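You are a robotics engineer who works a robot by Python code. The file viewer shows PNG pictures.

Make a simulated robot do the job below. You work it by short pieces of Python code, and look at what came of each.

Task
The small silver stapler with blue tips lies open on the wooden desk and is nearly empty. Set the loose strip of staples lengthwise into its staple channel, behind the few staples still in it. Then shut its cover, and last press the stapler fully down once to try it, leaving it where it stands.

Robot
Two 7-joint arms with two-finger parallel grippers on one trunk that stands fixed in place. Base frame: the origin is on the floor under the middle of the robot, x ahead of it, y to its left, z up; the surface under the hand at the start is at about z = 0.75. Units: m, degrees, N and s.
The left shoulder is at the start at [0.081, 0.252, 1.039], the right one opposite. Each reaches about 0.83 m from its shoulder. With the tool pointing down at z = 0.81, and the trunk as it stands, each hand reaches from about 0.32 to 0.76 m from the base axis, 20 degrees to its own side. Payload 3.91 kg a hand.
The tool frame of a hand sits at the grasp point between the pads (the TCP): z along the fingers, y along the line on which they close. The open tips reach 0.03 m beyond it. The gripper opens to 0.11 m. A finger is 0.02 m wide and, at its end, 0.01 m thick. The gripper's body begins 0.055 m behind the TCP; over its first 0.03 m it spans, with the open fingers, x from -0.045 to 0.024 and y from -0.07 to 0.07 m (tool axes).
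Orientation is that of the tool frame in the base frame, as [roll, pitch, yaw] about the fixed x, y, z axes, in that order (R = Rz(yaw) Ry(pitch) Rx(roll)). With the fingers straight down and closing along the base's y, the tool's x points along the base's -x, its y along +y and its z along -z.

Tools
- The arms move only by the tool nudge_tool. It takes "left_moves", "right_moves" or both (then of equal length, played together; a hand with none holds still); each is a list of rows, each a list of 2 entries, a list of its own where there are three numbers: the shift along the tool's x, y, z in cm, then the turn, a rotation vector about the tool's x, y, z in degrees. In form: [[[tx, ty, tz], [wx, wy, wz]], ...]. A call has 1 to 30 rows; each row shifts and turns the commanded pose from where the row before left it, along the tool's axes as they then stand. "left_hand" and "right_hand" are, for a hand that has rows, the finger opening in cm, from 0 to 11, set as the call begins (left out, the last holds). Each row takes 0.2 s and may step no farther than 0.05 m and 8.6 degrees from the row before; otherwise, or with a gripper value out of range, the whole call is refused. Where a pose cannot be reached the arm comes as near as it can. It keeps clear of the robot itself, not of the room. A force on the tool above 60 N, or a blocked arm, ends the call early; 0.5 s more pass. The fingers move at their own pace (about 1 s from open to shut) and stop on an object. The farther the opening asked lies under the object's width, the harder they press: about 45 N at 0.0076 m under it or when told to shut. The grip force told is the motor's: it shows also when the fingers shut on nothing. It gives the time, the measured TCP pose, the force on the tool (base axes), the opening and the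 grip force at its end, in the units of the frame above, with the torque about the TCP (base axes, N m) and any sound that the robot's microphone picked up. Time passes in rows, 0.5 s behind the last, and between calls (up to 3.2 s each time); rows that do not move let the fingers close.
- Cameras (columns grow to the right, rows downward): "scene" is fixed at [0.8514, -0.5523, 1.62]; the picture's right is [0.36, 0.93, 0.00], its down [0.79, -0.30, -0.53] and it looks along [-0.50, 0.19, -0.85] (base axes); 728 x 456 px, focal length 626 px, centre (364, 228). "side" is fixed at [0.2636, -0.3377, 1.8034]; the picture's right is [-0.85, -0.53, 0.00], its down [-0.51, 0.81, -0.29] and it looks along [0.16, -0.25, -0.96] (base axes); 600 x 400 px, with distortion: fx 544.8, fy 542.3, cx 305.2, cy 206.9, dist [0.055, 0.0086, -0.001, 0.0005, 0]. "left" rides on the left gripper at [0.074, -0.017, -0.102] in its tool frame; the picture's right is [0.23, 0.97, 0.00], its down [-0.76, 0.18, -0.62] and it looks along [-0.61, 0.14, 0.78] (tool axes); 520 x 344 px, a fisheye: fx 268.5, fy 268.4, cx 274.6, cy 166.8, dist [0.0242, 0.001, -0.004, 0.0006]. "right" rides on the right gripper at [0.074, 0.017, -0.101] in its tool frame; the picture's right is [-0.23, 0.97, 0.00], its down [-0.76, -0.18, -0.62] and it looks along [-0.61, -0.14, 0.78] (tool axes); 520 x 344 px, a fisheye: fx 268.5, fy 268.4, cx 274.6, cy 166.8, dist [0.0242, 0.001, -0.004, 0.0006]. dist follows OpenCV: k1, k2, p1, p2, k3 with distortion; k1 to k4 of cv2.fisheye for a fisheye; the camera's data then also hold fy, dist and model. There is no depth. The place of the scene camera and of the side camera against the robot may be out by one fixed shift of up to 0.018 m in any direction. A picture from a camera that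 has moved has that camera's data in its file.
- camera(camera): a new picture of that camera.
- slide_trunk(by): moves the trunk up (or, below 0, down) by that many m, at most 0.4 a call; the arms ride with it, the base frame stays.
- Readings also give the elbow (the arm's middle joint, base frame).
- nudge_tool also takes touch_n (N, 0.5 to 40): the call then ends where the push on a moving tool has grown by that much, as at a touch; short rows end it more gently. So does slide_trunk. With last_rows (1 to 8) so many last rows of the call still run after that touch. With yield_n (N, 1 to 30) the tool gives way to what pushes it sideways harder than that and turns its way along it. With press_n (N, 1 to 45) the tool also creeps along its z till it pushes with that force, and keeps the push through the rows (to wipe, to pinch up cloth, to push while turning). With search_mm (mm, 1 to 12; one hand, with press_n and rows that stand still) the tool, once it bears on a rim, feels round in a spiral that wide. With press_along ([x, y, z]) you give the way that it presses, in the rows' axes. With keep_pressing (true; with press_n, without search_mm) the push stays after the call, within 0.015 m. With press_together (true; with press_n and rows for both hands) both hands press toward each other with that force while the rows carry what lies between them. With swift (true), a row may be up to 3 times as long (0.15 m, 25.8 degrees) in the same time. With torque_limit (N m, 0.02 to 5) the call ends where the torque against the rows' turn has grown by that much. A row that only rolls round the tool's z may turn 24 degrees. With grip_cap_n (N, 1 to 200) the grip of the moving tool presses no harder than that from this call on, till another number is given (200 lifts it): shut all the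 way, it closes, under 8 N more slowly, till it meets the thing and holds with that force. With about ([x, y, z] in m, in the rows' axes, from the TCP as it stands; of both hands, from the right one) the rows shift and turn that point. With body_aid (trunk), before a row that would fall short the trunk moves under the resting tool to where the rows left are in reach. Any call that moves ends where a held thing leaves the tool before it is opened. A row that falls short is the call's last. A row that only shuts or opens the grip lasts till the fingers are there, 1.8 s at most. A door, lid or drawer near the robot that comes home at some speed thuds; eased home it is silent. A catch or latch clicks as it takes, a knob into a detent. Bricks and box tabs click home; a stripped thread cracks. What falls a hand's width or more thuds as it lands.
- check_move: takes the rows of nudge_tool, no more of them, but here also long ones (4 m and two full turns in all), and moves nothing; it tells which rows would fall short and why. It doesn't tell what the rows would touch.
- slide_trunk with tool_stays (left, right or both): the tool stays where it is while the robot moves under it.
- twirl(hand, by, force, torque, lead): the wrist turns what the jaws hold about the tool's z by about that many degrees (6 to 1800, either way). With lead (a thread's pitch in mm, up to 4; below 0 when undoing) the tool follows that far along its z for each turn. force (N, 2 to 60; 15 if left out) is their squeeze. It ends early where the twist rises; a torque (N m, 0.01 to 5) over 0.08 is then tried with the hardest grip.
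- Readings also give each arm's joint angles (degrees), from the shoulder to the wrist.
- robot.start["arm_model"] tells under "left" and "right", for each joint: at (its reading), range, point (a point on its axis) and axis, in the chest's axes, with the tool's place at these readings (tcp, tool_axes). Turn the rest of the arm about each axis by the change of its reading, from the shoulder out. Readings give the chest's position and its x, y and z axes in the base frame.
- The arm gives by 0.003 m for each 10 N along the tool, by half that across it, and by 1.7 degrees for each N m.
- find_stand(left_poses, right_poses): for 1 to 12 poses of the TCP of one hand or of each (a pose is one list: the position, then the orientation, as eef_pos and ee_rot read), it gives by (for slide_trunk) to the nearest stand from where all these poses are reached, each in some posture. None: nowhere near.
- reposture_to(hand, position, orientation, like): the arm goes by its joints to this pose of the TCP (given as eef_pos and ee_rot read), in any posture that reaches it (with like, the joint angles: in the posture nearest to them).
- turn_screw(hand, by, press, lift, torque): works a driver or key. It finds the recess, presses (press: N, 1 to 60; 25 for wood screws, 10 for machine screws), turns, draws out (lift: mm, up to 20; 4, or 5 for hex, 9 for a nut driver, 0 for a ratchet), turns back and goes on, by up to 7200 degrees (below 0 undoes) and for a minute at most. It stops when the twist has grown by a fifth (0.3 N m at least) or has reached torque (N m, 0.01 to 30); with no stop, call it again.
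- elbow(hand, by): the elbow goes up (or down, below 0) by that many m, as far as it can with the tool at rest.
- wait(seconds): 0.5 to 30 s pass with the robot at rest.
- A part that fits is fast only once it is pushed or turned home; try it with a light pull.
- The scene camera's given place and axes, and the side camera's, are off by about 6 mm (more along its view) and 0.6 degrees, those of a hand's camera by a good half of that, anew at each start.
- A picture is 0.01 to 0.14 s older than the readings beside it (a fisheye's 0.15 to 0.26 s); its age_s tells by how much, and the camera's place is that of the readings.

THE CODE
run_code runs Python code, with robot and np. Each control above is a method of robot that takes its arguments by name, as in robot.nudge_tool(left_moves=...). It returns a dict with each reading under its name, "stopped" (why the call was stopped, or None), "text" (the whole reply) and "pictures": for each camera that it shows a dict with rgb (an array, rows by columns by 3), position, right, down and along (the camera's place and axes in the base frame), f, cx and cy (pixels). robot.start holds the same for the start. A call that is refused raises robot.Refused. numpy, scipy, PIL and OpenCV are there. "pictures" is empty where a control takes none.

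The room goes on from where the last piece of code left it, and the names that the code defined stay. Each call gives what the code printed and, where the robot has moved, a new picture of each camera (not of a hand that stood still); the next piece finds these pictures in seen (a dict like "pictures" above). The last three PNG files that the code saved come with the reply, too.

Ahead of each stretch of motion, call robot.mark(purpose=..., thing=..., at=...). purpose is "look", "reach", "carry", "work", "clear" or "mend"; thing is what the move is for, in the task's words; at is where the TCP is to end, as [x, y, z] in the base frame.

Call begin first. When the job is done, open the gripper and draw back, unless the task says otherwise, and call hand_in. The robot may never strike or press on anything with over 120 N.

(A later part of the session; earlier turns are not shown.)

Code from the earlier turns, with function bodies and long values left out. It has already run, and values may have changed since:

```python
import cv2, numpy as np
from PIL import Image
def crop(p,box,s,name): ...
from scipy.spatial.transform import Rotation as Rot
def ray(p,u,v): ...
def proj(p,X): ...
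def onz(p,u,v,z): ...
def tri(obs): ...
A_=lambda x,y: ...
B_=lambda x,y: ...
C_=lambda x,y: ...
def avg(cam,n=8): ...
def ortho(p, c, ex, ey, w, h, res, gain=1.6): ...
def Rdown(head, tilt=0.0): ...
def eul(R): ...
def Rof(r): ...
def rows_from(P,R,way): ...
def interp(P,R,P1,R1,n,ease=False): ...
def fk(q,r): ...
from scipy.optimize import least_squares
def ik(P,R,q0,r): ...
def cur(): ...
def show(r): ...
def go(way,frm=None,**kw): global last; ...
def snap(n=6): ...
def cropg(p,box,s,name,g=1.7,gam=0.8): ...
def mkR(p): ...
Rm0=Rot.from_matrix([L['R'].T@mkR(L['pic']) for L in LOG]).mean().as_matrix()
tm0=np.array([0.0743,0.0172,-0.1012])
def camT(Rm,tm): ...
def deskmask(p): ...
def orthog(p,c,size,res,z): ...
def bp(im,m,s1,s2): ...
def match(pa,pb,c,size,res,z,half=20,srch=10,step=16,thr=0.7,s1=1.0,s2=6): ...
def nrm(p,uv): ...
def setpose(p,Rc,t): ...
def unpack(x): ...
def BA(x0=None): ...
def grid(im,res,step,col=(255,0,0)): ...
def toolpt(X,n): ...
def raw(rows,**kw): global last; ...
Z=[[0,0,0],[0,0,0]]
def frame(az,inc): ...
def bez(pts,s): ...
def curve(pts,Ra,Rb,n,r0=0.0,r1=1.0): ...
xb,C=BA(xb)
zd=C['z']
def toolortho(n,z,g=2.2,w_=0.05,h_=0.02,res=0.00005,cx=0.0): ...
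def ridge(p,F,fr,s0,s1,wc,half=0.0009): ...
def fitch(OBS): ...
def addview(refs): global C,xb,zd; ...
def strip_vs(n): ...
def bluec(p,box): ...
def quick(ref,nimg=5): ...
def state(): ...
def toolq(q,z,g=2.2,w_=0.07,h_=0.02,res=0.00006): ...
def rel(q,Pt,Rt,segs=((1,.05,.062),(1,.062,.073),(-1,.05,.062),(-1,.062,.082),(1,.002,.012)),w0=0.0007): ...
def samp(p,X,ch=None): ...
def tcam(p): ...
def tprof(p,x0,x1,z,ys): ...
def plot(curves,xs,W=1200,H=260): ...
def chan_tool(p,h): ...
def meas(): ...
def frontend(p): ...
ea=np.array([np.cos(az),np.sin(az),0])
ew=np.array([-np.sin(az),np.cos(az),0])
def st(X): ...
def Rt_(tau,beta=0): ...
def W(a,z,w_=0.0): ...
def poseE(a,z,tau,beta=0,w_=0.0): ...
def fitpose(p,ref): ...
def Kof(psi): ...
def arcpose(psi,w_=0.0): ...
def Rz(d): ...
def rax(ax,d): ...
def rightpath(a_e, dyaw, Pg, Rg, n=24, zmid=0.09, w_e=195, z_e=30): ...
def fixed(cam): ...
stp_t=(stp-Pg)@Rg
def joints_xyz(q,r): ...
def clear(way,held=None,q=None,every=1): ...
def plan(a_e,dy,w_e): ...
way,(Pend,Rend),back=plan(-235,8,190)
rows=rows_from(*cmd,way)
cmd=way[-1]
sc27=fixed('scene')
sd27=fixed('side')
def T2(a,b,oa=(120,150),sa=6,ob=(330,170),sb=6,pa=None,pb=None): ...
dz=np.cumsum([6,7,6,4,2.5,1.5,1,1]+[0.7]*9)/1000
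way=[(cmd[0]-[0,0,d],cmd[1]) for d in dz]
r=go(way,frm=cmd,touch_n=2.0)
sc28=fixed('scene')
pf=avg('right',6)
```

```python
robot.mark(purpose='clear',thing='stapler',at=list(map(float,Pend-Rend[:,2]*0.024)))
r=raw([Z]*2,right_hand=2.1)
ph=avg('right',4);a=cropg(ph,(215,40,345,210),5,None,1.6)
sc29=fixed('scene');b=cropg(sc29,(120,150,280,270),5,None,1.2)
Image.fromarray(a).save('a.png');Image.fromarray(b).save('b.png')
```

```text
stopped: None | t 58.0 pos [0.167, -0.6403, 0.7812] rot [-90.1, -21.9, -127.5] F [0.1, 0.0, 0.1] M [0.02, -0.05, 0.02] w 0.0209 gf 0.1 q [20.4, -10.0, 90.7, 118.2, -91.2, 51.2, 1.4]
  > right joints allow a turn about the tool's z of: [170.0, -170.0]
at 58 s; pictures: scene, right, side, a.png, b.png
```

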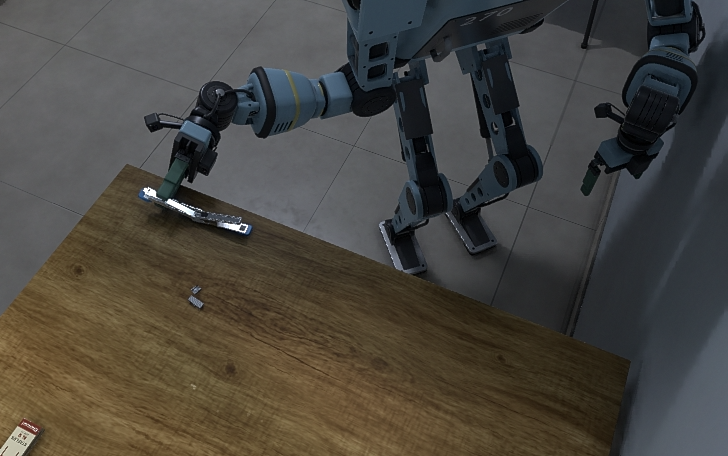

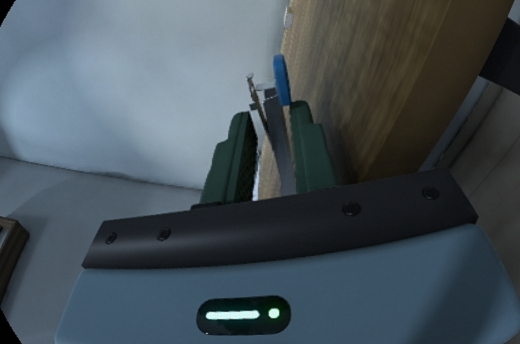

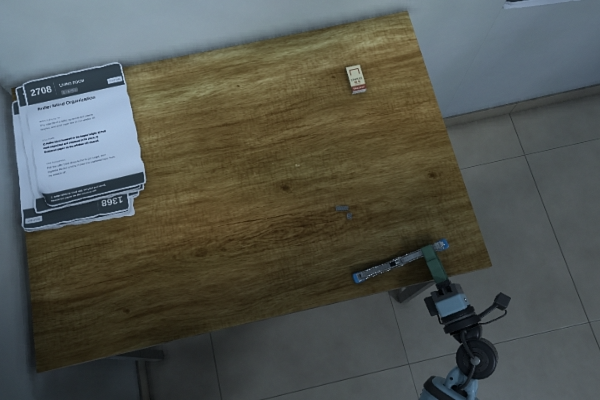

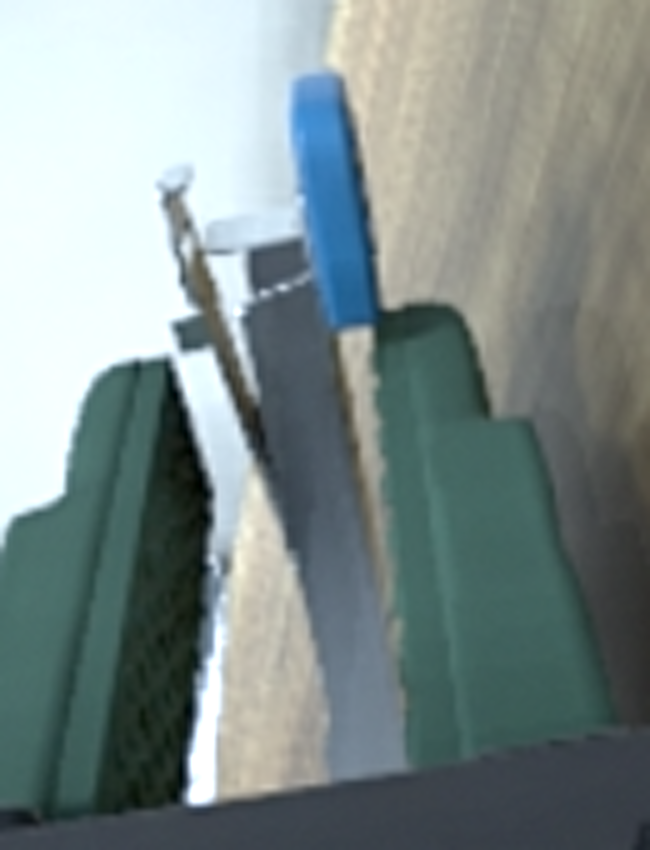

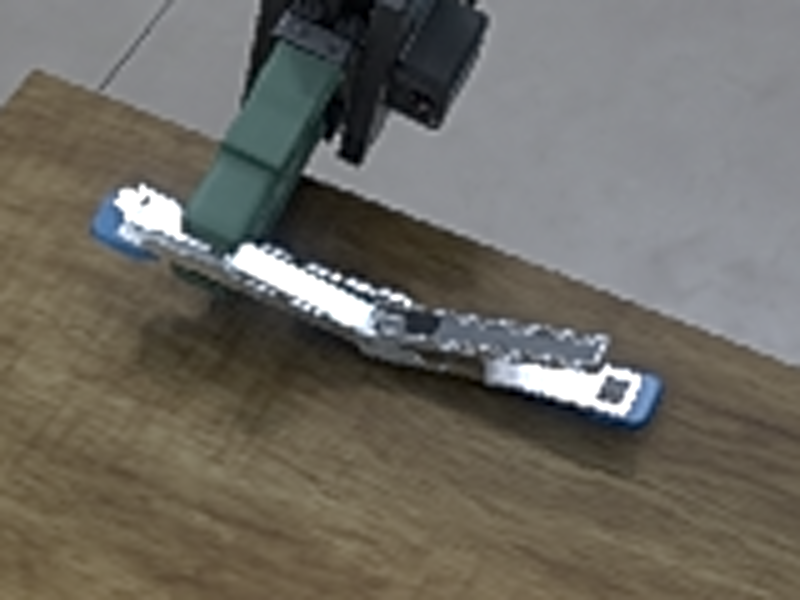

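```python
P,R=cur();R=cmd[1]
Xs=-(Rz(8)@ea);Rv=np.stack([Xs,np.cross([0,0,-1],Xs),[0,0,-1]],1)
pin=P+R[:,2]*0.0255-Xs*0.0555;pin[2]=zd+0.012;print(st(pin))
Pv=pin-Xs*0.004;Pv[2]=zd+0.04+0.032
Pb=P-R[:,2]*0.026
w1=[(P-R[:,2]*0.007,R),(P-R[:,2]*0.017,R),(Pb+[0,0,0.001],R),(Pb-R[:,2]*0.002+[0,0,0.012],R),(Pb-R[:,2]*0.002+[0,0,0.03],R)]
w2=curve([w1[-1][0],w1[-1][0]+[0,0,0.07],Pv+[0,0,0.06],Pv],R,Rv,19,0.02,0.95)
rows=rows_from(P,R,w1+w2);print(max(np.linalg.norm(r_[1]) for r_ in rows))
fing_t=np.array([[x,y,0.031] for x in(-.01,.01) for y in(-.03,.03)])
clear(w1+w2,fing_t,every=3)
t=robot.check_move(right_moves=rows)['text'];print(t)
if t.startswith('every'):
    r=go(w1,frm=(P,R))
    robot.mark(purpose='mend',thing='stapler, back to its place',at=list(map(float,Pv-[0,0,0.036])))
    r=go(w2+[w2[-1]],frm=w1[-1],right_hand=3.4);cmd=w2[-1]
    pg=avg('right',8);crop(pg,(0,0,520,344),2,'a.png');cropg(pg,(215,10,335,210),5,'b.png',1.5)
```

```text
[-179.8574  197.1734   12.    ]
6.758911982630678
0 [-239.  222.   35.] body minz over desk None min w of low body 270 held minz 3 q [ 20. -11.  91. 119. -90.  51.   1.] elbow [-62. 632. -31.] 0.0
3 [-242.  242.   47.] body minz over desk None min w of low body 290 held minz 15 q [ 18. -13.  93. 122. -89.  53.   3.] elbow [-62. 648. -27.] 0.0
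6 [-241.  242.   77.] body minz over desk None min w of low body 304 held minz 43 q [ 15. -11.  93. 128. -97.  53.  17.] elbow [-81. 650. -24.] 0.0
9 [-235.  237.   99.] body minz over desk None min w of low body None held minz 59 q [  12.   -4.   93.  137. -117.   66.   44.] elbow [-121.  634.  -19.] 0.0
12 [-219.  227.  115.] body minz over desk 191 min w of low body None held minz 71 q [   8.   10.   88.  141. -130.   88.   69.] elbow [-188.  584.   -1.] 0.0
15 [-199.  213.  115.] body minz over desk 193 min w of low body None held minz 72 q [   7.   27.   80.  137. -132.  111.   88.] elbow [-241.  512.   36.] 0.0
18 [-183.  203.  102.] body minz over desk 170 min w of low body None held minz 64 q [  -5.   41.   74.  128. -120.  115.  107.] elbow [-295.  476.  104.] 0.0
21 [-177.  198.   82.] body minz over desk 138 min w of low body None held minz 51 q [ -12.   50.   69.  118. -109.  115.  116.] elbow [-312.  449.  147.] 0.0
23 [-176.  198.   72.] body minz over desk 127 min w of low body None held minz 41 q [ -12.   49.   68.  117. -110.  114.  116.] elbow [-312.  450.  146.] 0.0
every row is in reach
stopped: None | t 60.6 pos [0.1441, -0.6248, 0.8123] rot [-90.2, -21.9, -127.4] F [0.5, 0.4, -0.2] M [-0.03, 0.0, 0.02] w 0.0209 gf 0.0 q [-16.7, -5.8, 66.8, 124.3, -58.4, 17.3, -10.0]
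  > right joints allow a turn about the tool's z of: [300.0, -40.0]
stopped: None | t 64.9 pos [0.2225, -0.6089, 0.8193] rot [-179.9, -0.2, -127.6] F [0.1, 0.0, -0.6] M [-0.02, -0.02, 0.01] w 0.0342 gf 0.1 q [-46.2, 55.9, 80.2, 117.2, 84.1, -91.4, -58.8]
  > right joints allow a turn about the tool's z of: [230.0, -110.0]
at 65 s; pictures: scene, right, side, a.png, b.png
```

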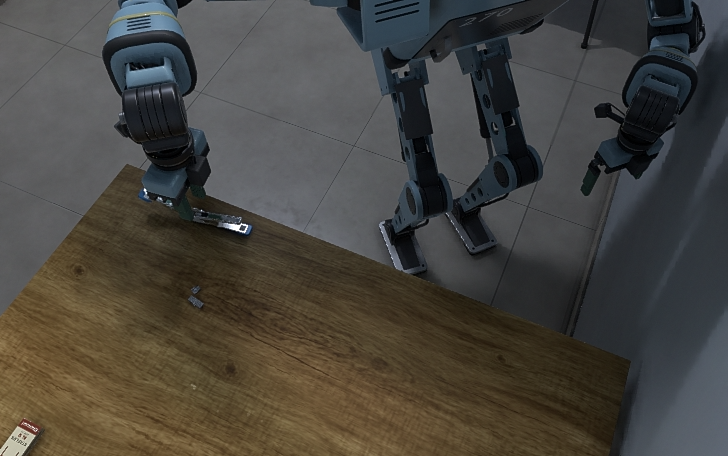

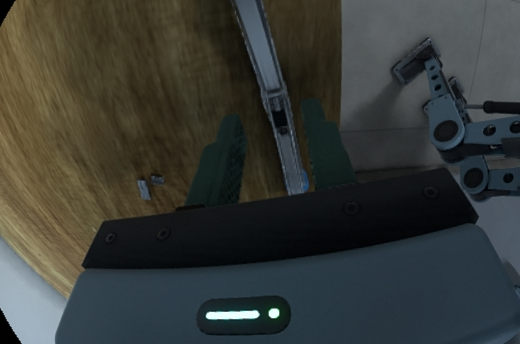

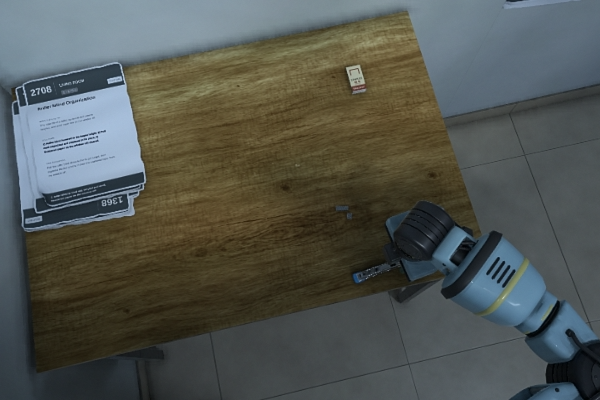

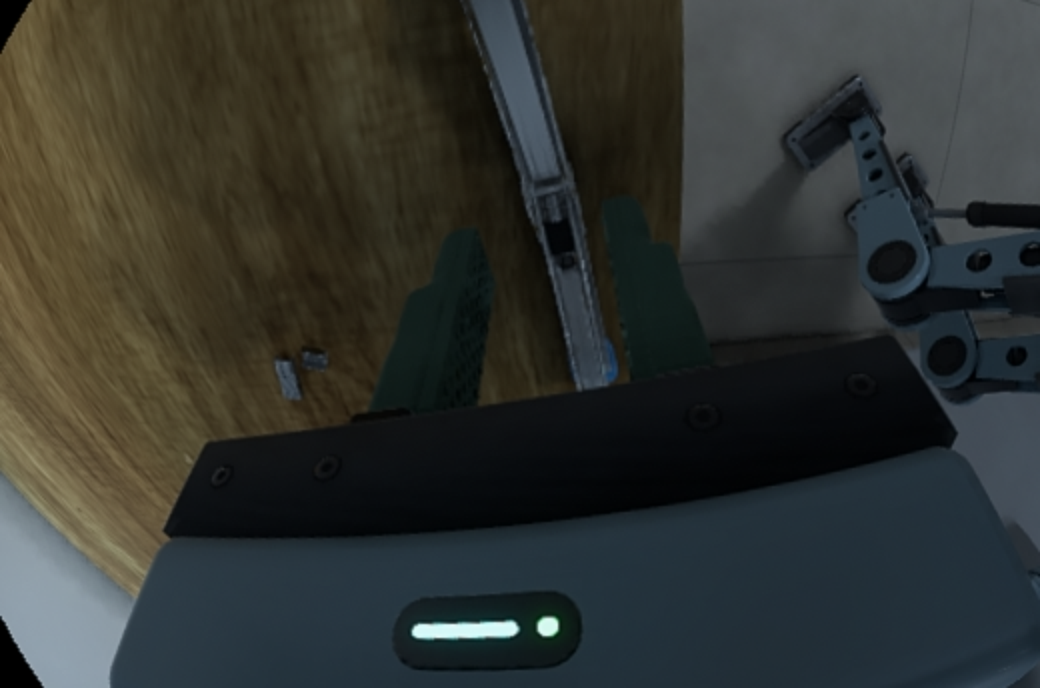

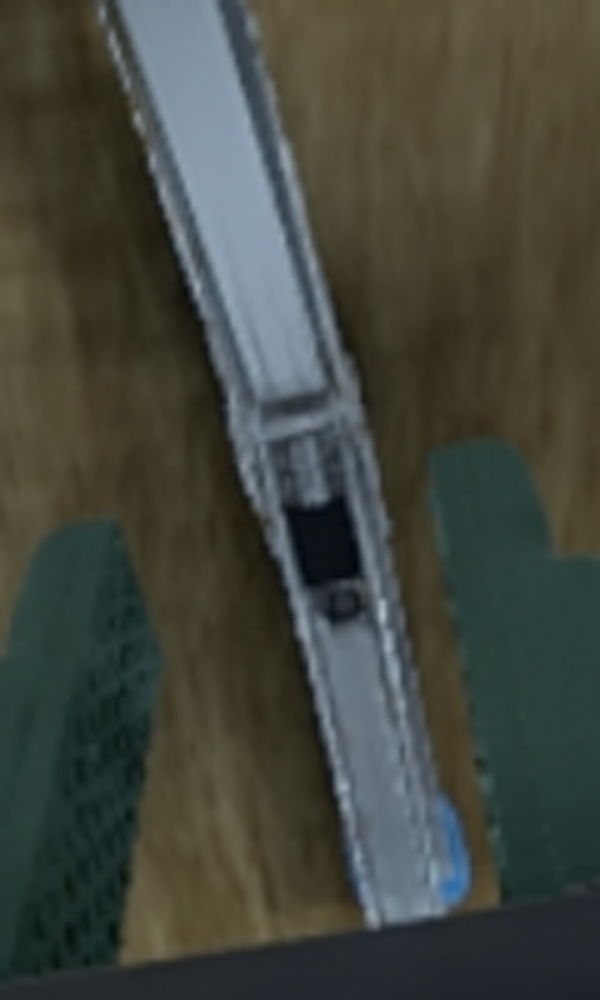

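```python
def nomcam(p):
    Rc=mkR(p)@Rm0.T;Pc=p['position']-Rc@tm0
    return setpose(p,Rc@C['Rm'],Pc+Rc@C['tm'])
qg=nomcam(pg)
Ys=np.cross([0,0,1],Xs)
Image.fromarray(grid(ortho(qg,pin+[0,0,0.003],Xs,Ys,0.12,0.04,0.0001,1.6),0.0001,0.005)).save('a.png')
# small pieces seen from here, the scene and the side camera
sc30=fixed('scene');sd30=fixed('side')
Image.fromarray(np.hstack([cropg(pg,(130,165,175,210),10,None,2.2),cropg(sc30,(180,278,210,323),10,None,1.4),cropg(sd30,(328,192,360,237),10,None,1.8)])).save('b.png')
for sg,tot in ((-1,188),):
    wy=[(Pv-[0,0,0.036],Rv)]+[(bez([Pv-[0,0,0.036],Pv+[0,0,0.02],W(-4,90,0),W(-4,36,0)],s),Rz(sg*tot*s)@Rv) for s in np.linspace(0.1,1,10)]
    print(robot.check_move(right_moves=rows_from(*cmd,wy))['text']);clear(wy,None,every=5)
```

```text
every row is in reach
0 [-176.  198.   36.] body minz over desk 91 min w of low body None  q [-46.  56.  74. 116.  81. -86. -59.] elbow [-346.  454.  254.] 0.0
5 [-90.  99.  77.] body minz over desk 132 min w of low body None  q [-42.  79.  74. 100.  87. -89.  41.] elbow [-285.  338.  273.] 0.0
10 [-4.  0. 36.] body minz over desk 91 min w of low body None  q [-50. 104.  69.  71.  96. -77. 130.] elbow [-172.  250.  293.] 0.0
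at 65 s; pictures: scene, side, a.png, b.png
```

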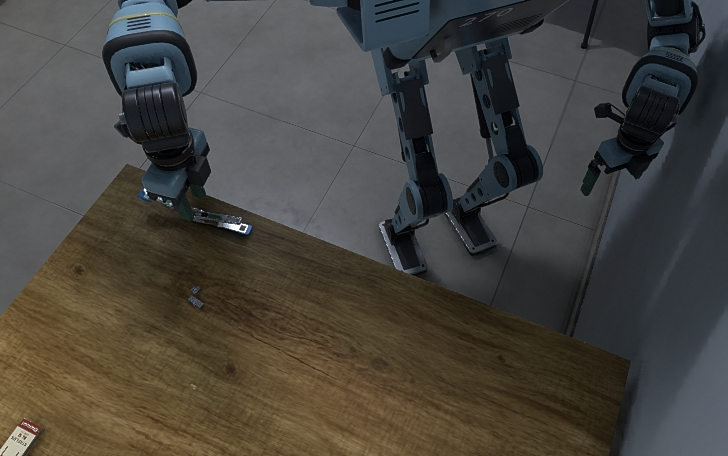

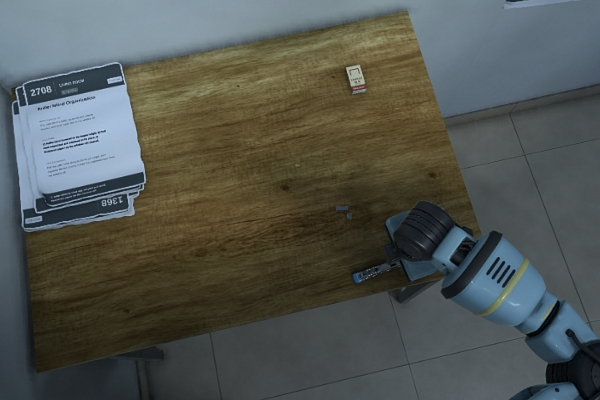

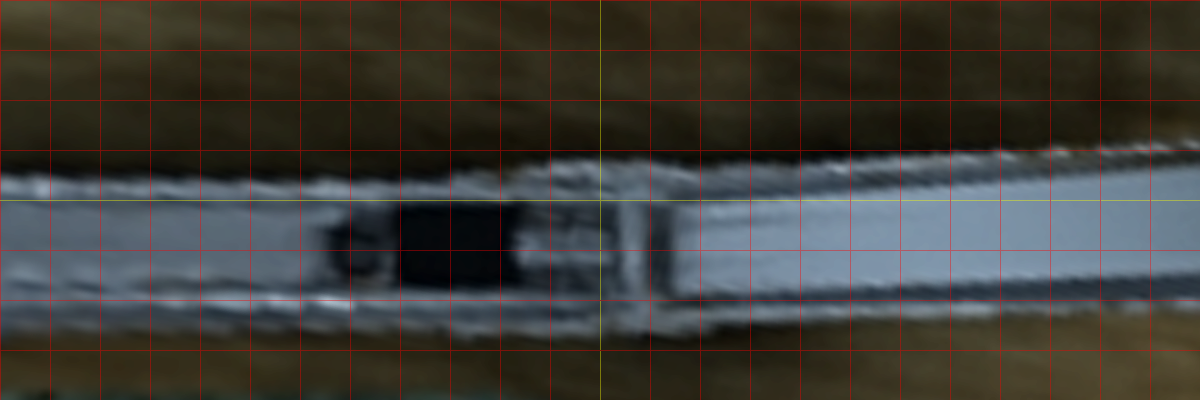

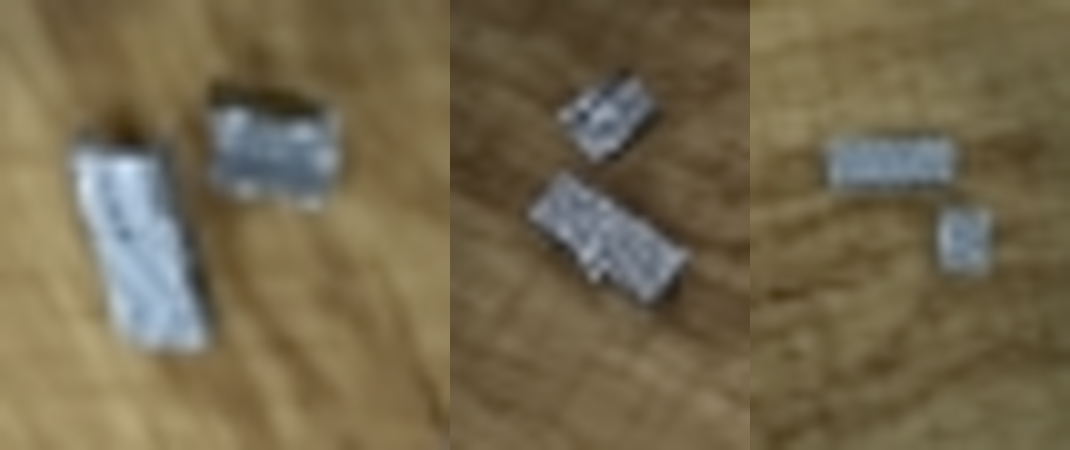

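```python
Ost=pin+Xs*0.0028-Ys*0.0046
Pk=Ost-Xs*0.004;Pk[2]=zd+0.004+0.032
way=curve([cmd[0],Pk+[0,0,0.02],Pk],cmd[1],Rv,5)
r=go(way+[way[-1]],frm=cmd);cmd=way[-1]
r=raw([Z]*2,right_hand=0.0,grip_cap_n=20)
ph=avg('right',6);cropg(ph,(215,10,335,210),5,'b.png',1.5)
```

```text
stopped: None | t 66.2 pos [0.2181, -0.6089, 0.7824] rot [-179.8, -0.2, -127.6] F [-0.2, 0.4, -0.3] M [-0.02, 0.01, 0.01] w 0.0342 gf 0.1 q [-46.0, 55.0, 73.7, 116.7, 81.0, -85.8, -59.5]
  > right joints allow a turn about the tool's z of: [230.0, -110.0]
stopped: None | t 67.8 pos [0.2182, -0.6089, 0.7826] rot [-179.8, -0.2, -127.6] F [1.0, -0.4, -0.4] M [-0.01, -0.01, 0.0] w 0.0158 gf 18.0 q [-46.0, 55.0, 73.7, 116.7, 80.9, -85.8, -59.5]
  > right joints allow a turn about the tool's z of: [230.0, -110.0]
at 68 s; pictures: scene, right, side, b.png
```

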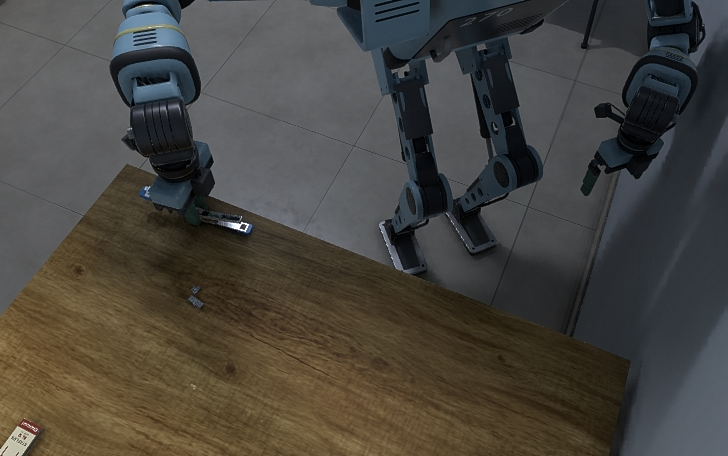

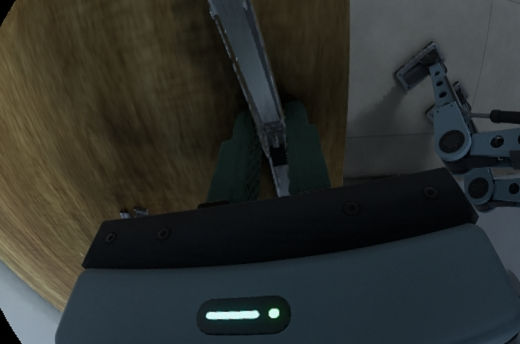

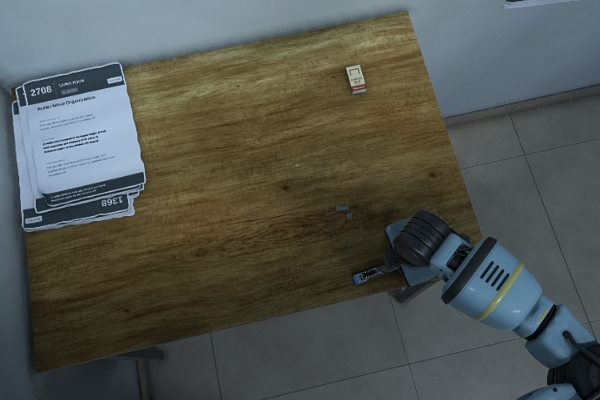

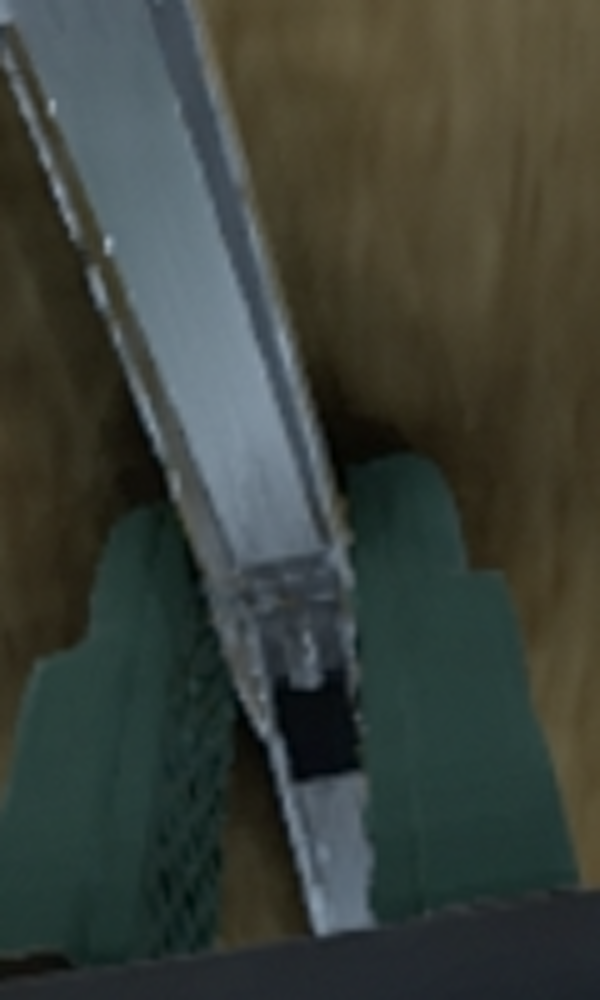

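```python
Pp=W(-4,36+3,-0.7);Rp=Rz(-187)@Rv
way=[];n=29
for i in range(1,n+1):
    s=i/n;s=0.7*s+0.3*(3*s*s-2*s**3);t=np.clip((s-0.04)/0.92,0,1)
    way.append((bez([cmd[0],cmd[0]+[0,0,0.07],Pp+[0,0,0.06],Pp],s),Rz(-187*t)@Rv))
rows=rows_from(*cmd,way);print(max(np.linalg.norm(r_[1]) for r_ in rows));t=robot.check_move(right_moves=rows)['text'];print(t)
if t.startswith('every'):
    robot.mark(purpose='mend',thing='stapler, back to its place',at=list(map(float,Pp-[0,0,0.003])))
    r=go(way,frm=cmd);cmd=way[-1]
    r=go([(cmd[0]-[0,0,0.0008*k],cmd[1]) for k in range(1,9)],frm=cmd,touch_n=2.0)
    print(st(r['right_eef_pos']))
```

```text
8.059094709482334
every row is in reach
stopped: None | t 73.9 pos [0.4858, -0.6315, 0.7859] rot [-179.8, 0.0, 45.7] F [-0.5, 0.0, 0.8] M [-0.02, 0.0, 0.0] w 0.0158 gf 17.0 q [-47.6, 104.7, 66.0, 70.0, 97.6, -76.5, 127.6]
  > right joints allow a turn about the tool's z of: [40.0, -300.0]
stopped: stopped in row 5 (right hand): the force on the tool changed by as much as was asked; the commanded pose now lies on the row's line, as far along as the tool got | t 75.4 pos [0.4851, -0.6311, 0.7823] rot [-179.8, 0.0, 45.7] F [-0.4, 0.3, -0.9] M [-0.01, -0.02, 0.02] w 0.0158 gf 16.9 q [-47.8, 104.7, 65.8, 69.9, 97.7, -76.1, 127.5]
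  > right joints allow a turn about the tool's z of: [40.0, -300.0]
  > stopped in row 5 (right hand): the force on the tool changed by as much as was asked; the commanded pose now lies on the row's line, as far along as the tool got
[-3.8675 -0.4666 35.7779]
at 75 s; pictures: scene, right, side
```

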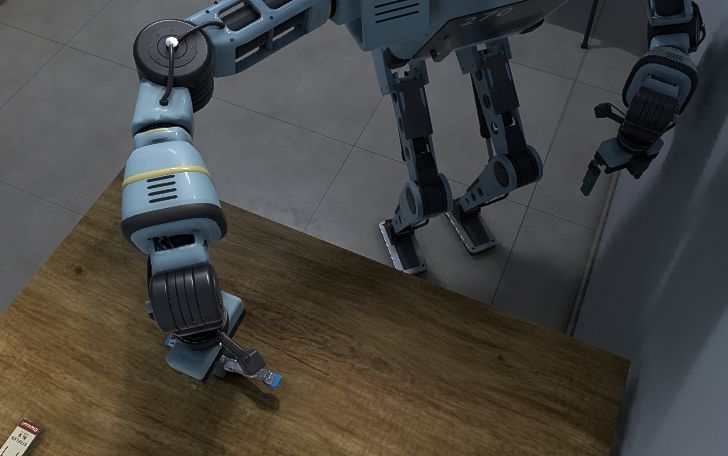

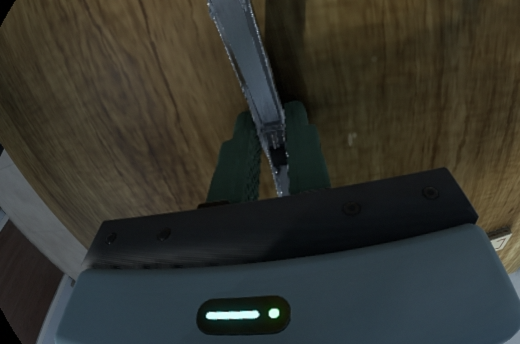

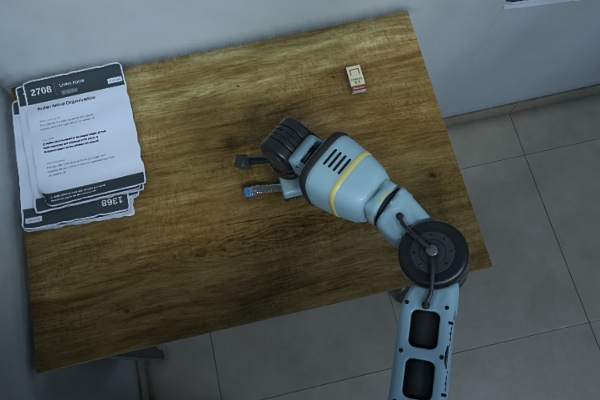

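```python
X,e=tri([(sc30,180+(608-450)/10-.5,278+118/10-.5),(sd30,328+(965-750)/10-.5,192+240/10-.5),(qg,130+275/10-.5,165+150/10-.5)]);print('small',st(X),e)
Xsm=X
X,e=tri([(sc30,180+(610-450)/10-.5,278+237/10-.5),(sd30,328+(890-750)/10-.5,192+162/10-.5),(qg,130+140/10-.5,165+250/10-.5)]);print('strip',st(X),e)
Image.fromarray(np.hstack([grid(ortho(p,W(-98,2,75),ea,ew,0.045,0.045,0.00012,1.8),0.00012,0.005) for p in (sc30,sd30,qg)])).save('b.png')
P,R=cur();R=cmd[1]
robot.mark(purpose='clear',thing='stapler',at=list(map(float,P+[0,0,0.04])))
r=raw([Z]*2,right_hand=3.0)
Rh=Rdown(-50,15);Ph=W(st(Xsm)[0],30,st(Xsm)[1]+14)-Rh[:,2]*0.031
way=curve([P,P+[0,0,0.10],Ph+[0,0,0.06],Ph],R,Rh,17,0.22,0.97)
rows=rows_from(P,R,way);print(max(np.linalg.norm(r_[1]) for r_ in rows));t=robot.check_move(right_moves=rows)['text'];print(t)
clear(way,fing_t,every=2)
```

```text
small [-107.7604   85.5961    0.4883] [1.5, 1.0, 2.1]
strip [-96.3624  67.062    1.5813] [0.6, 1.6, 1.5]
stopped: None | t 76.2 pos [0.4851, -0.6311, 0.7823] rot [-179.8, 0.0, 45.7] F [-0.1, 0.7, -0.4] M [0.01, 0.03, -0.03] w 0.03 gf 0.1 q [-47.8, 104.7, 65.8, 69.9, 97.7, -76.1, 127.5]
  > right joints allow a turn about the tool's z of: [40.0, -300.0]
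8.74819586651167
every row is in reach
0 [-4. -0. 44.] body minz over desk 99 min w of low body None held minz 13 q [-47. 104.  66.  71.  97. -77. 129.] elbow [-172.  251.  298.] 0.0
2 [-8.  4. 67.] body minz over desk 122 min w of low body None held minz 36 q [-44. 102.  67.  73.  96. -81. 129.] elbow [-181.  255.  302.] 0.0
4 [-19.  16.  89.] body minz over desk 144 min w of low body None held minz 58 q [-40.  99.  69.  78.  93. -85. 128.] elbow [-199.  265.  303.] 0.0
6 [-38.  35. 104.] body minz over desk 155 min w of low body None held minz 71 q [-37.  93.  70.  87.  87. -89. 115.] elbow [-227.  283.  297.] 0.0
8 [-61.  60. 108.] body minz over desk 156 min w of low body None held minz 74 q [-36.  86.  72.  96.  82. -91. 101.] elbow [-257.  308.  284.] 0.0
10 [-83.  83. 101.] body minz over desk 148 min w of low body None held minz 67 q [-37.  79.  73. 104.  78. -90.  85.] elbow [-284.  337.  271.] 0.0
12 [-99.  99.  87.] body minz over desk 134 min w of low body None held minz 54 q [-38.  73.  73. 110.  74. -87.  70.] elbow [-302.  362.  261.] 0.0
14 [-106.  106.   72.] body minz over desk 119 min w of low body None held minz 39 q [-39.  70.  72. 112.  72. -82.  58.] elbow [-312.  378.  257.] 0.0
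16 [-107.  108.   60.] body minz over desk 107 min w of low body None held minz 27 q [-40.  69.  70. 113.  71. -79.  54.] elbow [-314.  382.  256.] 0.0
at 76 s; pictures: scene, right, side, b.png
```

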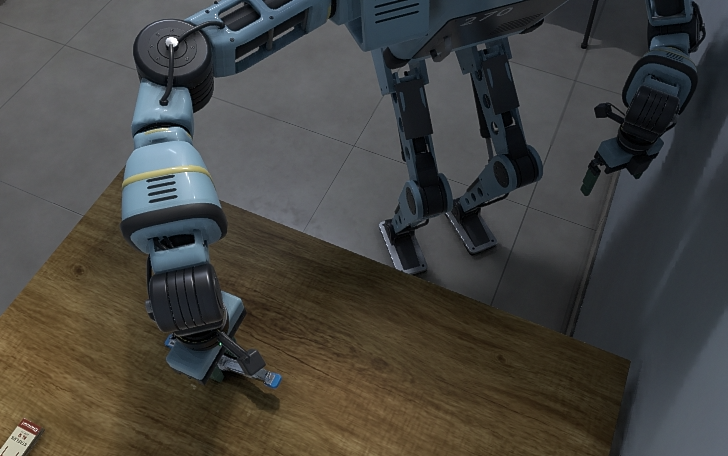

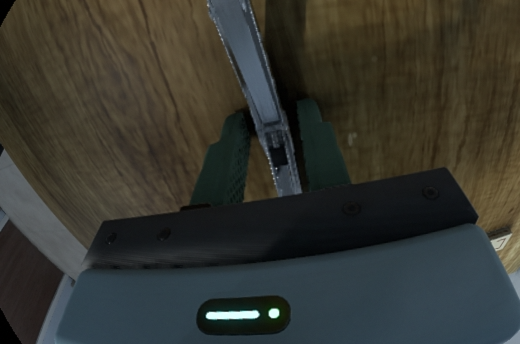

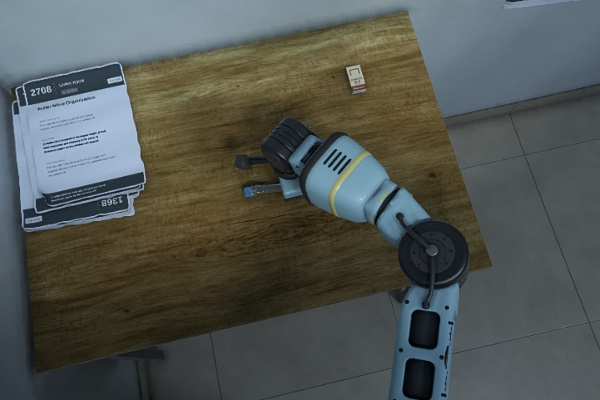

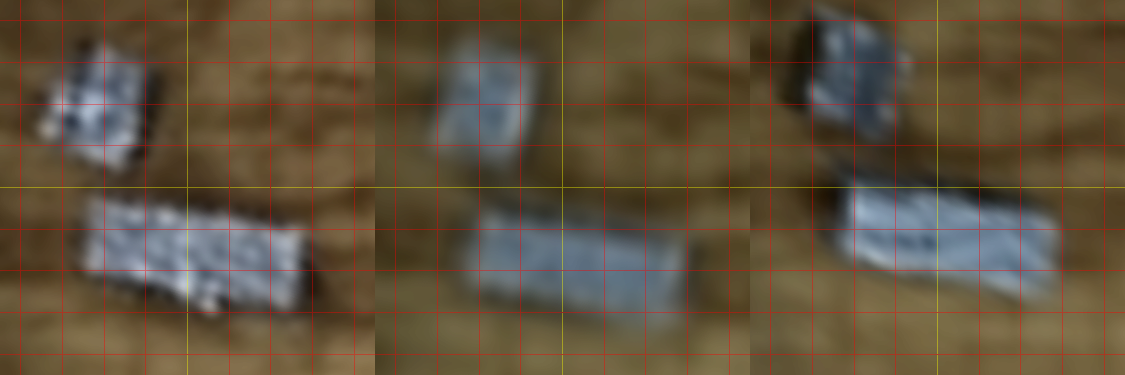

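```python
hd=-64;fh=np.array([np.cos(np.radians(hd)),np.sin(np.radians(hd)),0])
Rh=Rdown(hd,12);Ph=W(-107.5,27,85)-fh*0.012-Rh[:,2]*0.031
way=curve([P,P+[0,0,0.10],Ph+[0,0,0.06],Ph],R,Rh,17,0.22,0.97)
rows=rows_from(P,R,way);print(max(np.linalg.norm(r_[1]) for r_ in rows))
robot.mark(purpose='mend',thing='old staples',at=list(map(float,Ph)))
r=go(way+[way[-1]]*2,frm=(P,R));cmd=way[-1]
def fitpose(p,refs,c=None,size=0.36,res=0.0006,verbose=True):
    if isinstance(refs,dict): refs=[refs]
    q=nomcam(p);c=c if c is not None else [0.42,-0.64]
    for it in range(3):
        Xs_=[];uv=[]
        for pr in refs:
            m=match(pr,q,c,size,res,zd,step=20,srch=16 if it==0 else 6)
            if not len(m): continue
            na=nrm(pr,m[:,:2]);d=na@np.stack([pr['right'],pr['down'],pr['along']]);Xs_.append(pr['position']+d*((zd-pr['position'][2])/d[:,2])[:,None]);uv.append(m[:,2:])
        X=np.vstack(Xs_);uv=np.vstack(uv);R0=mkR(q);t0=q['position']
        f=lambda x:np.r_[(proj(setpose(p,R0@Rot.from_rotvec(np.radians(x[:3])).as_matrix(),t0+x[3:]/1000),X)-uv).ravel(),x[:3]*0.1,x[3:]*0.02]
        s=least_squares(f,np.zeros(6),loss='soft_l1',f_scale=0.15)
        q=setpose(p,R0@Rot.from_rotvec(np.radians(s.x[:3])).as_matrix(),t0+s.x[3:]/1000)
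    if verbose: print('fit',len(X),round(float(np.median(abs(s.fun))),3),'vs nominal mm',((q['position']-nomcam(p)['position'])*1000).round(1))
    return q
def tool(q): Rt=mkR(q)@C['Rm'].T;return q['position']-Rt@C['tm'],Rt
pi_=avg('right',8);qi=fitpose(pi_,[C[1],C[2],C[5]],[0.36,-0.64])
cropg(pi_,(225,70,325,170),10,'a.png',1.7)
sw=np.cross([0,0,1],fh)
Image.fromarray(np.hstack([grid(ortho(qi,W(-107.5,z_,85),fh,sw,0.04,0.04,0.00007,1.8),0.00007,0.005) for z_ in (0.4,4.7)])).save('b.png')
```

```text
7.302569584892127
stopped: None | t 80.2 pos [0.3448, -0.6262, 0.8041] rot [-179.8, 12.1, 116.2] F [0.0, 0.3, 0.4] M [0.02, -0.01, -0.02] w 0.03 gf 0.1 q [-36.7, 73.2, 66.6, 108.9, 72.0, -83.4, 68.1]
  > right joints allow a turn about the tool's z of: [100.0, -240.0]
fit 157 0.044 vs nominal mm [-0.4  1.4 -0. ]
at 80 s; pictures: scene, right, side, a.png, b.png
```

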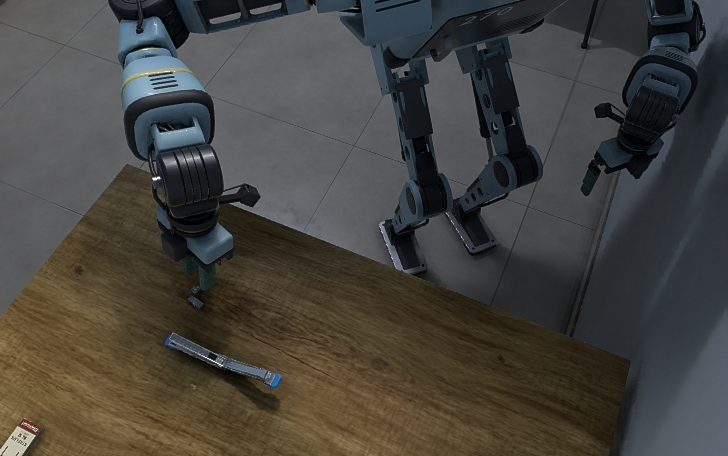

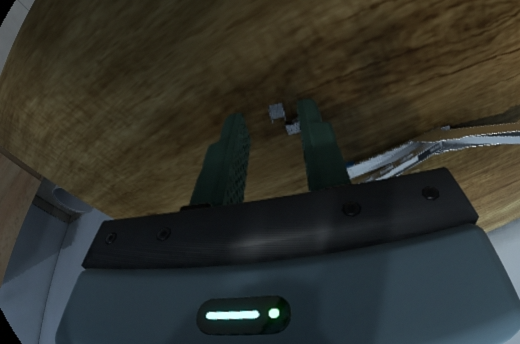

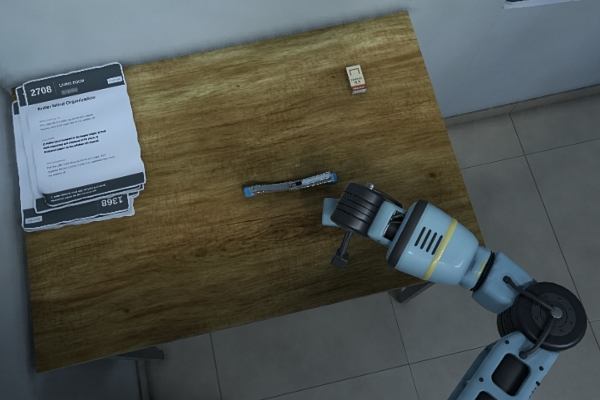

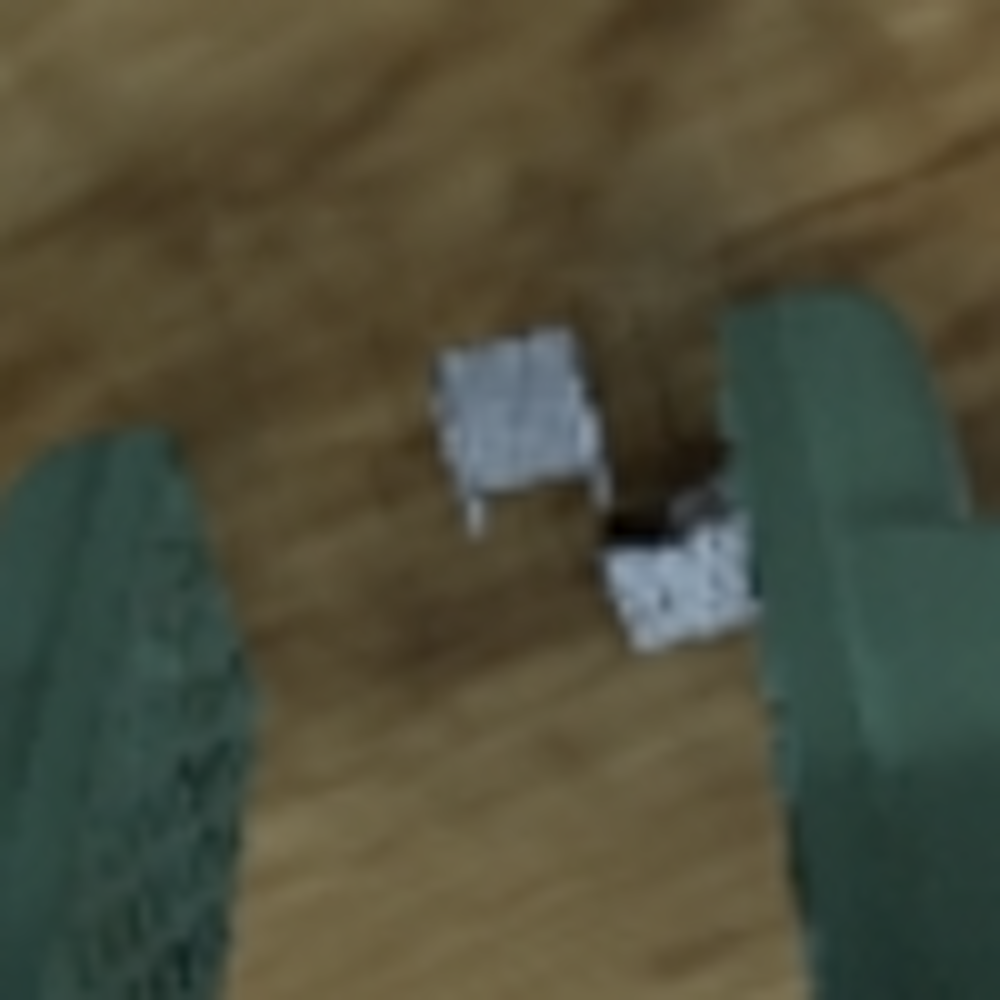

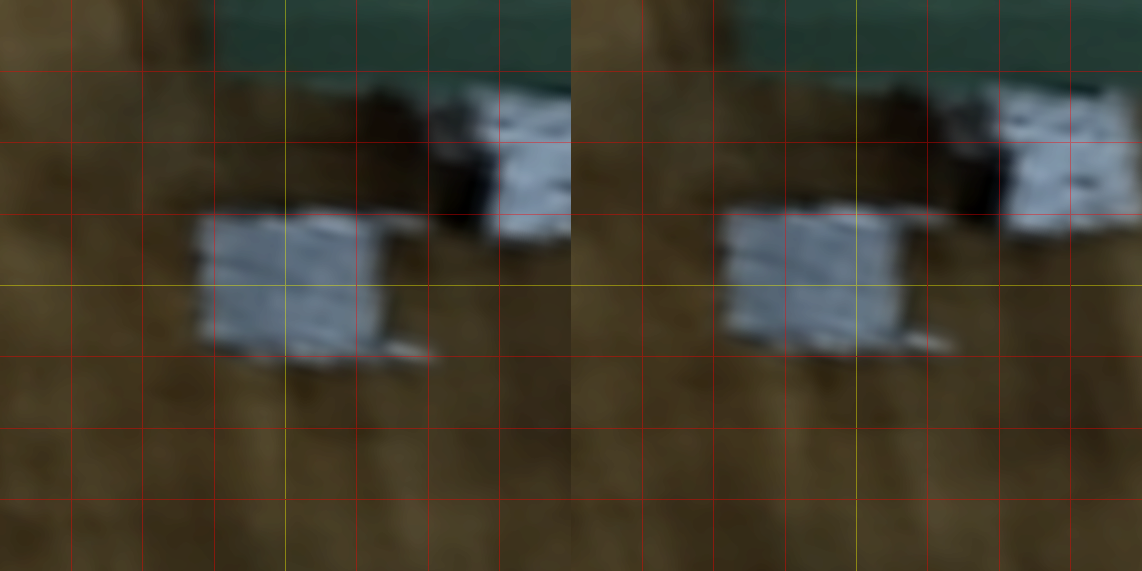

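```python
fz=C['fz'];At=np.array([0.0097,0,fz]);Bt=np.array([-0.0097,0,fz])
cs=W(-107.5,0,85)+fh*0.00035+sw*0.00035
Pt,Rt=tool(qi);off=cmd[0]-Pt;print('cmd-true',off*1000)
R5=Rdown(hd,50);A0=cs+fh*(-0.0063+0.0005)+[0,0,0.0007]
P5=A0-R5@At
Astart=cmd[0]-off+cmd[1]@At
way=[];n=8;rv=Rot.from_matrix(cmd[1].T@R5).as_rotvec()
for i in range(1,n+1):
    s=i/n;s=0.4*s+0.6*(3*s*s-2*s**3);Rr=cmd[1]@Rot.from_rotvec(rv*min(1,s*1.05)).as_matrix()
    way.append((bez([Astart,A0+[0,0,0.012]-fh*0.003,A0+[0,0,0.002]],s)-Rr@At+off,Rr))
rows=rows_from(*cmd,way);print(max(np.linalg.norm(r_[1]) for r_ in rows));t=robot.check_move(right_moves=rows)['text'];print(t)
clear(way,None,every=7)
# place pose for the quarter turn
cp_=W(-125,0,125);R6=Rdown(-136,-40);P6=cp_+[0,0,0.0125+0.0005]-R6@At
print(robot.check_move(right_moves=rows_from(*cmd,way+[(P5+[0,0,0.04],R5)]+interp(P5+[0,0,0.04],R5,P6+[0,0,0.03],R6,4)+[(P6,R6),(P6+[0,0,0.03],R6),(P6+[0,0,0.03],Rdown(-136,0)),(cp_-Rdown(-136,50)@At,Rdown(-136,50))]))['text'])
if t.startswith('every'):
    r=go(way+[way[-1]]*2,frm=cmd,right_hand=2.0);cmd=way[-1]
    pj=avg('right',8);qj=fitpose(pj,[qi,C[1],C[2]],[0.33,-0.6],0.3)
    Pt,Rt=tool(qj);A=Pt+Rt@At;print('corner A vs aim (fwd, side, up) mm',np.array([(A-A0)@fh,(A-A0)@sw,(A-A0)[2]])*1000,eul(Rt),eul(R5))
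    cropg(pj,(225,70,325,170),10,'a.png',1.7)
```

```text
cmd-true [ 0.8345 -0.5528  0.7932]
6.390234375000009
every row is in reach
0 [-102.  102.   56.] body minz over desk 103 min w of low body None  q [-37.  72.  66. 111.  69. -82.  70.] elbow [-304.  367.  257.] 0.0
7 [-100.  107.   32.] body minz over desk 12 min w of low body None  q [-42.  70.  51. 127.  18. -76. 100.] elbow [-312.  382.  252.] 0.0
every row is in reach
stopped: None | t 82.3 pos [0.3414, -0.6206, 0.7767] rot [-179.7, 49.9, 116.6] F [-0.1, 0.5, 0.0] M [-0.02, 0.03, 0.01] w 0.0198 gf 0.2 q [-42.1, 70.4, 50.7, 126.8, 18.2, -75.9, 100.5]
  > right joints allow a turn about the tool's z of: [340.0, -280.0]
fit 45 0.038 vs nominal mm [-0.9  0.8 -0.6]
corner A vs aim (fwd, side, up) mm [-0.9107 -0.0138  1.065 ] [-179.9184   49.9521  116.2885] [180.  50. 116.]
at 82 s; pictures: scene, right, side, a.png
```

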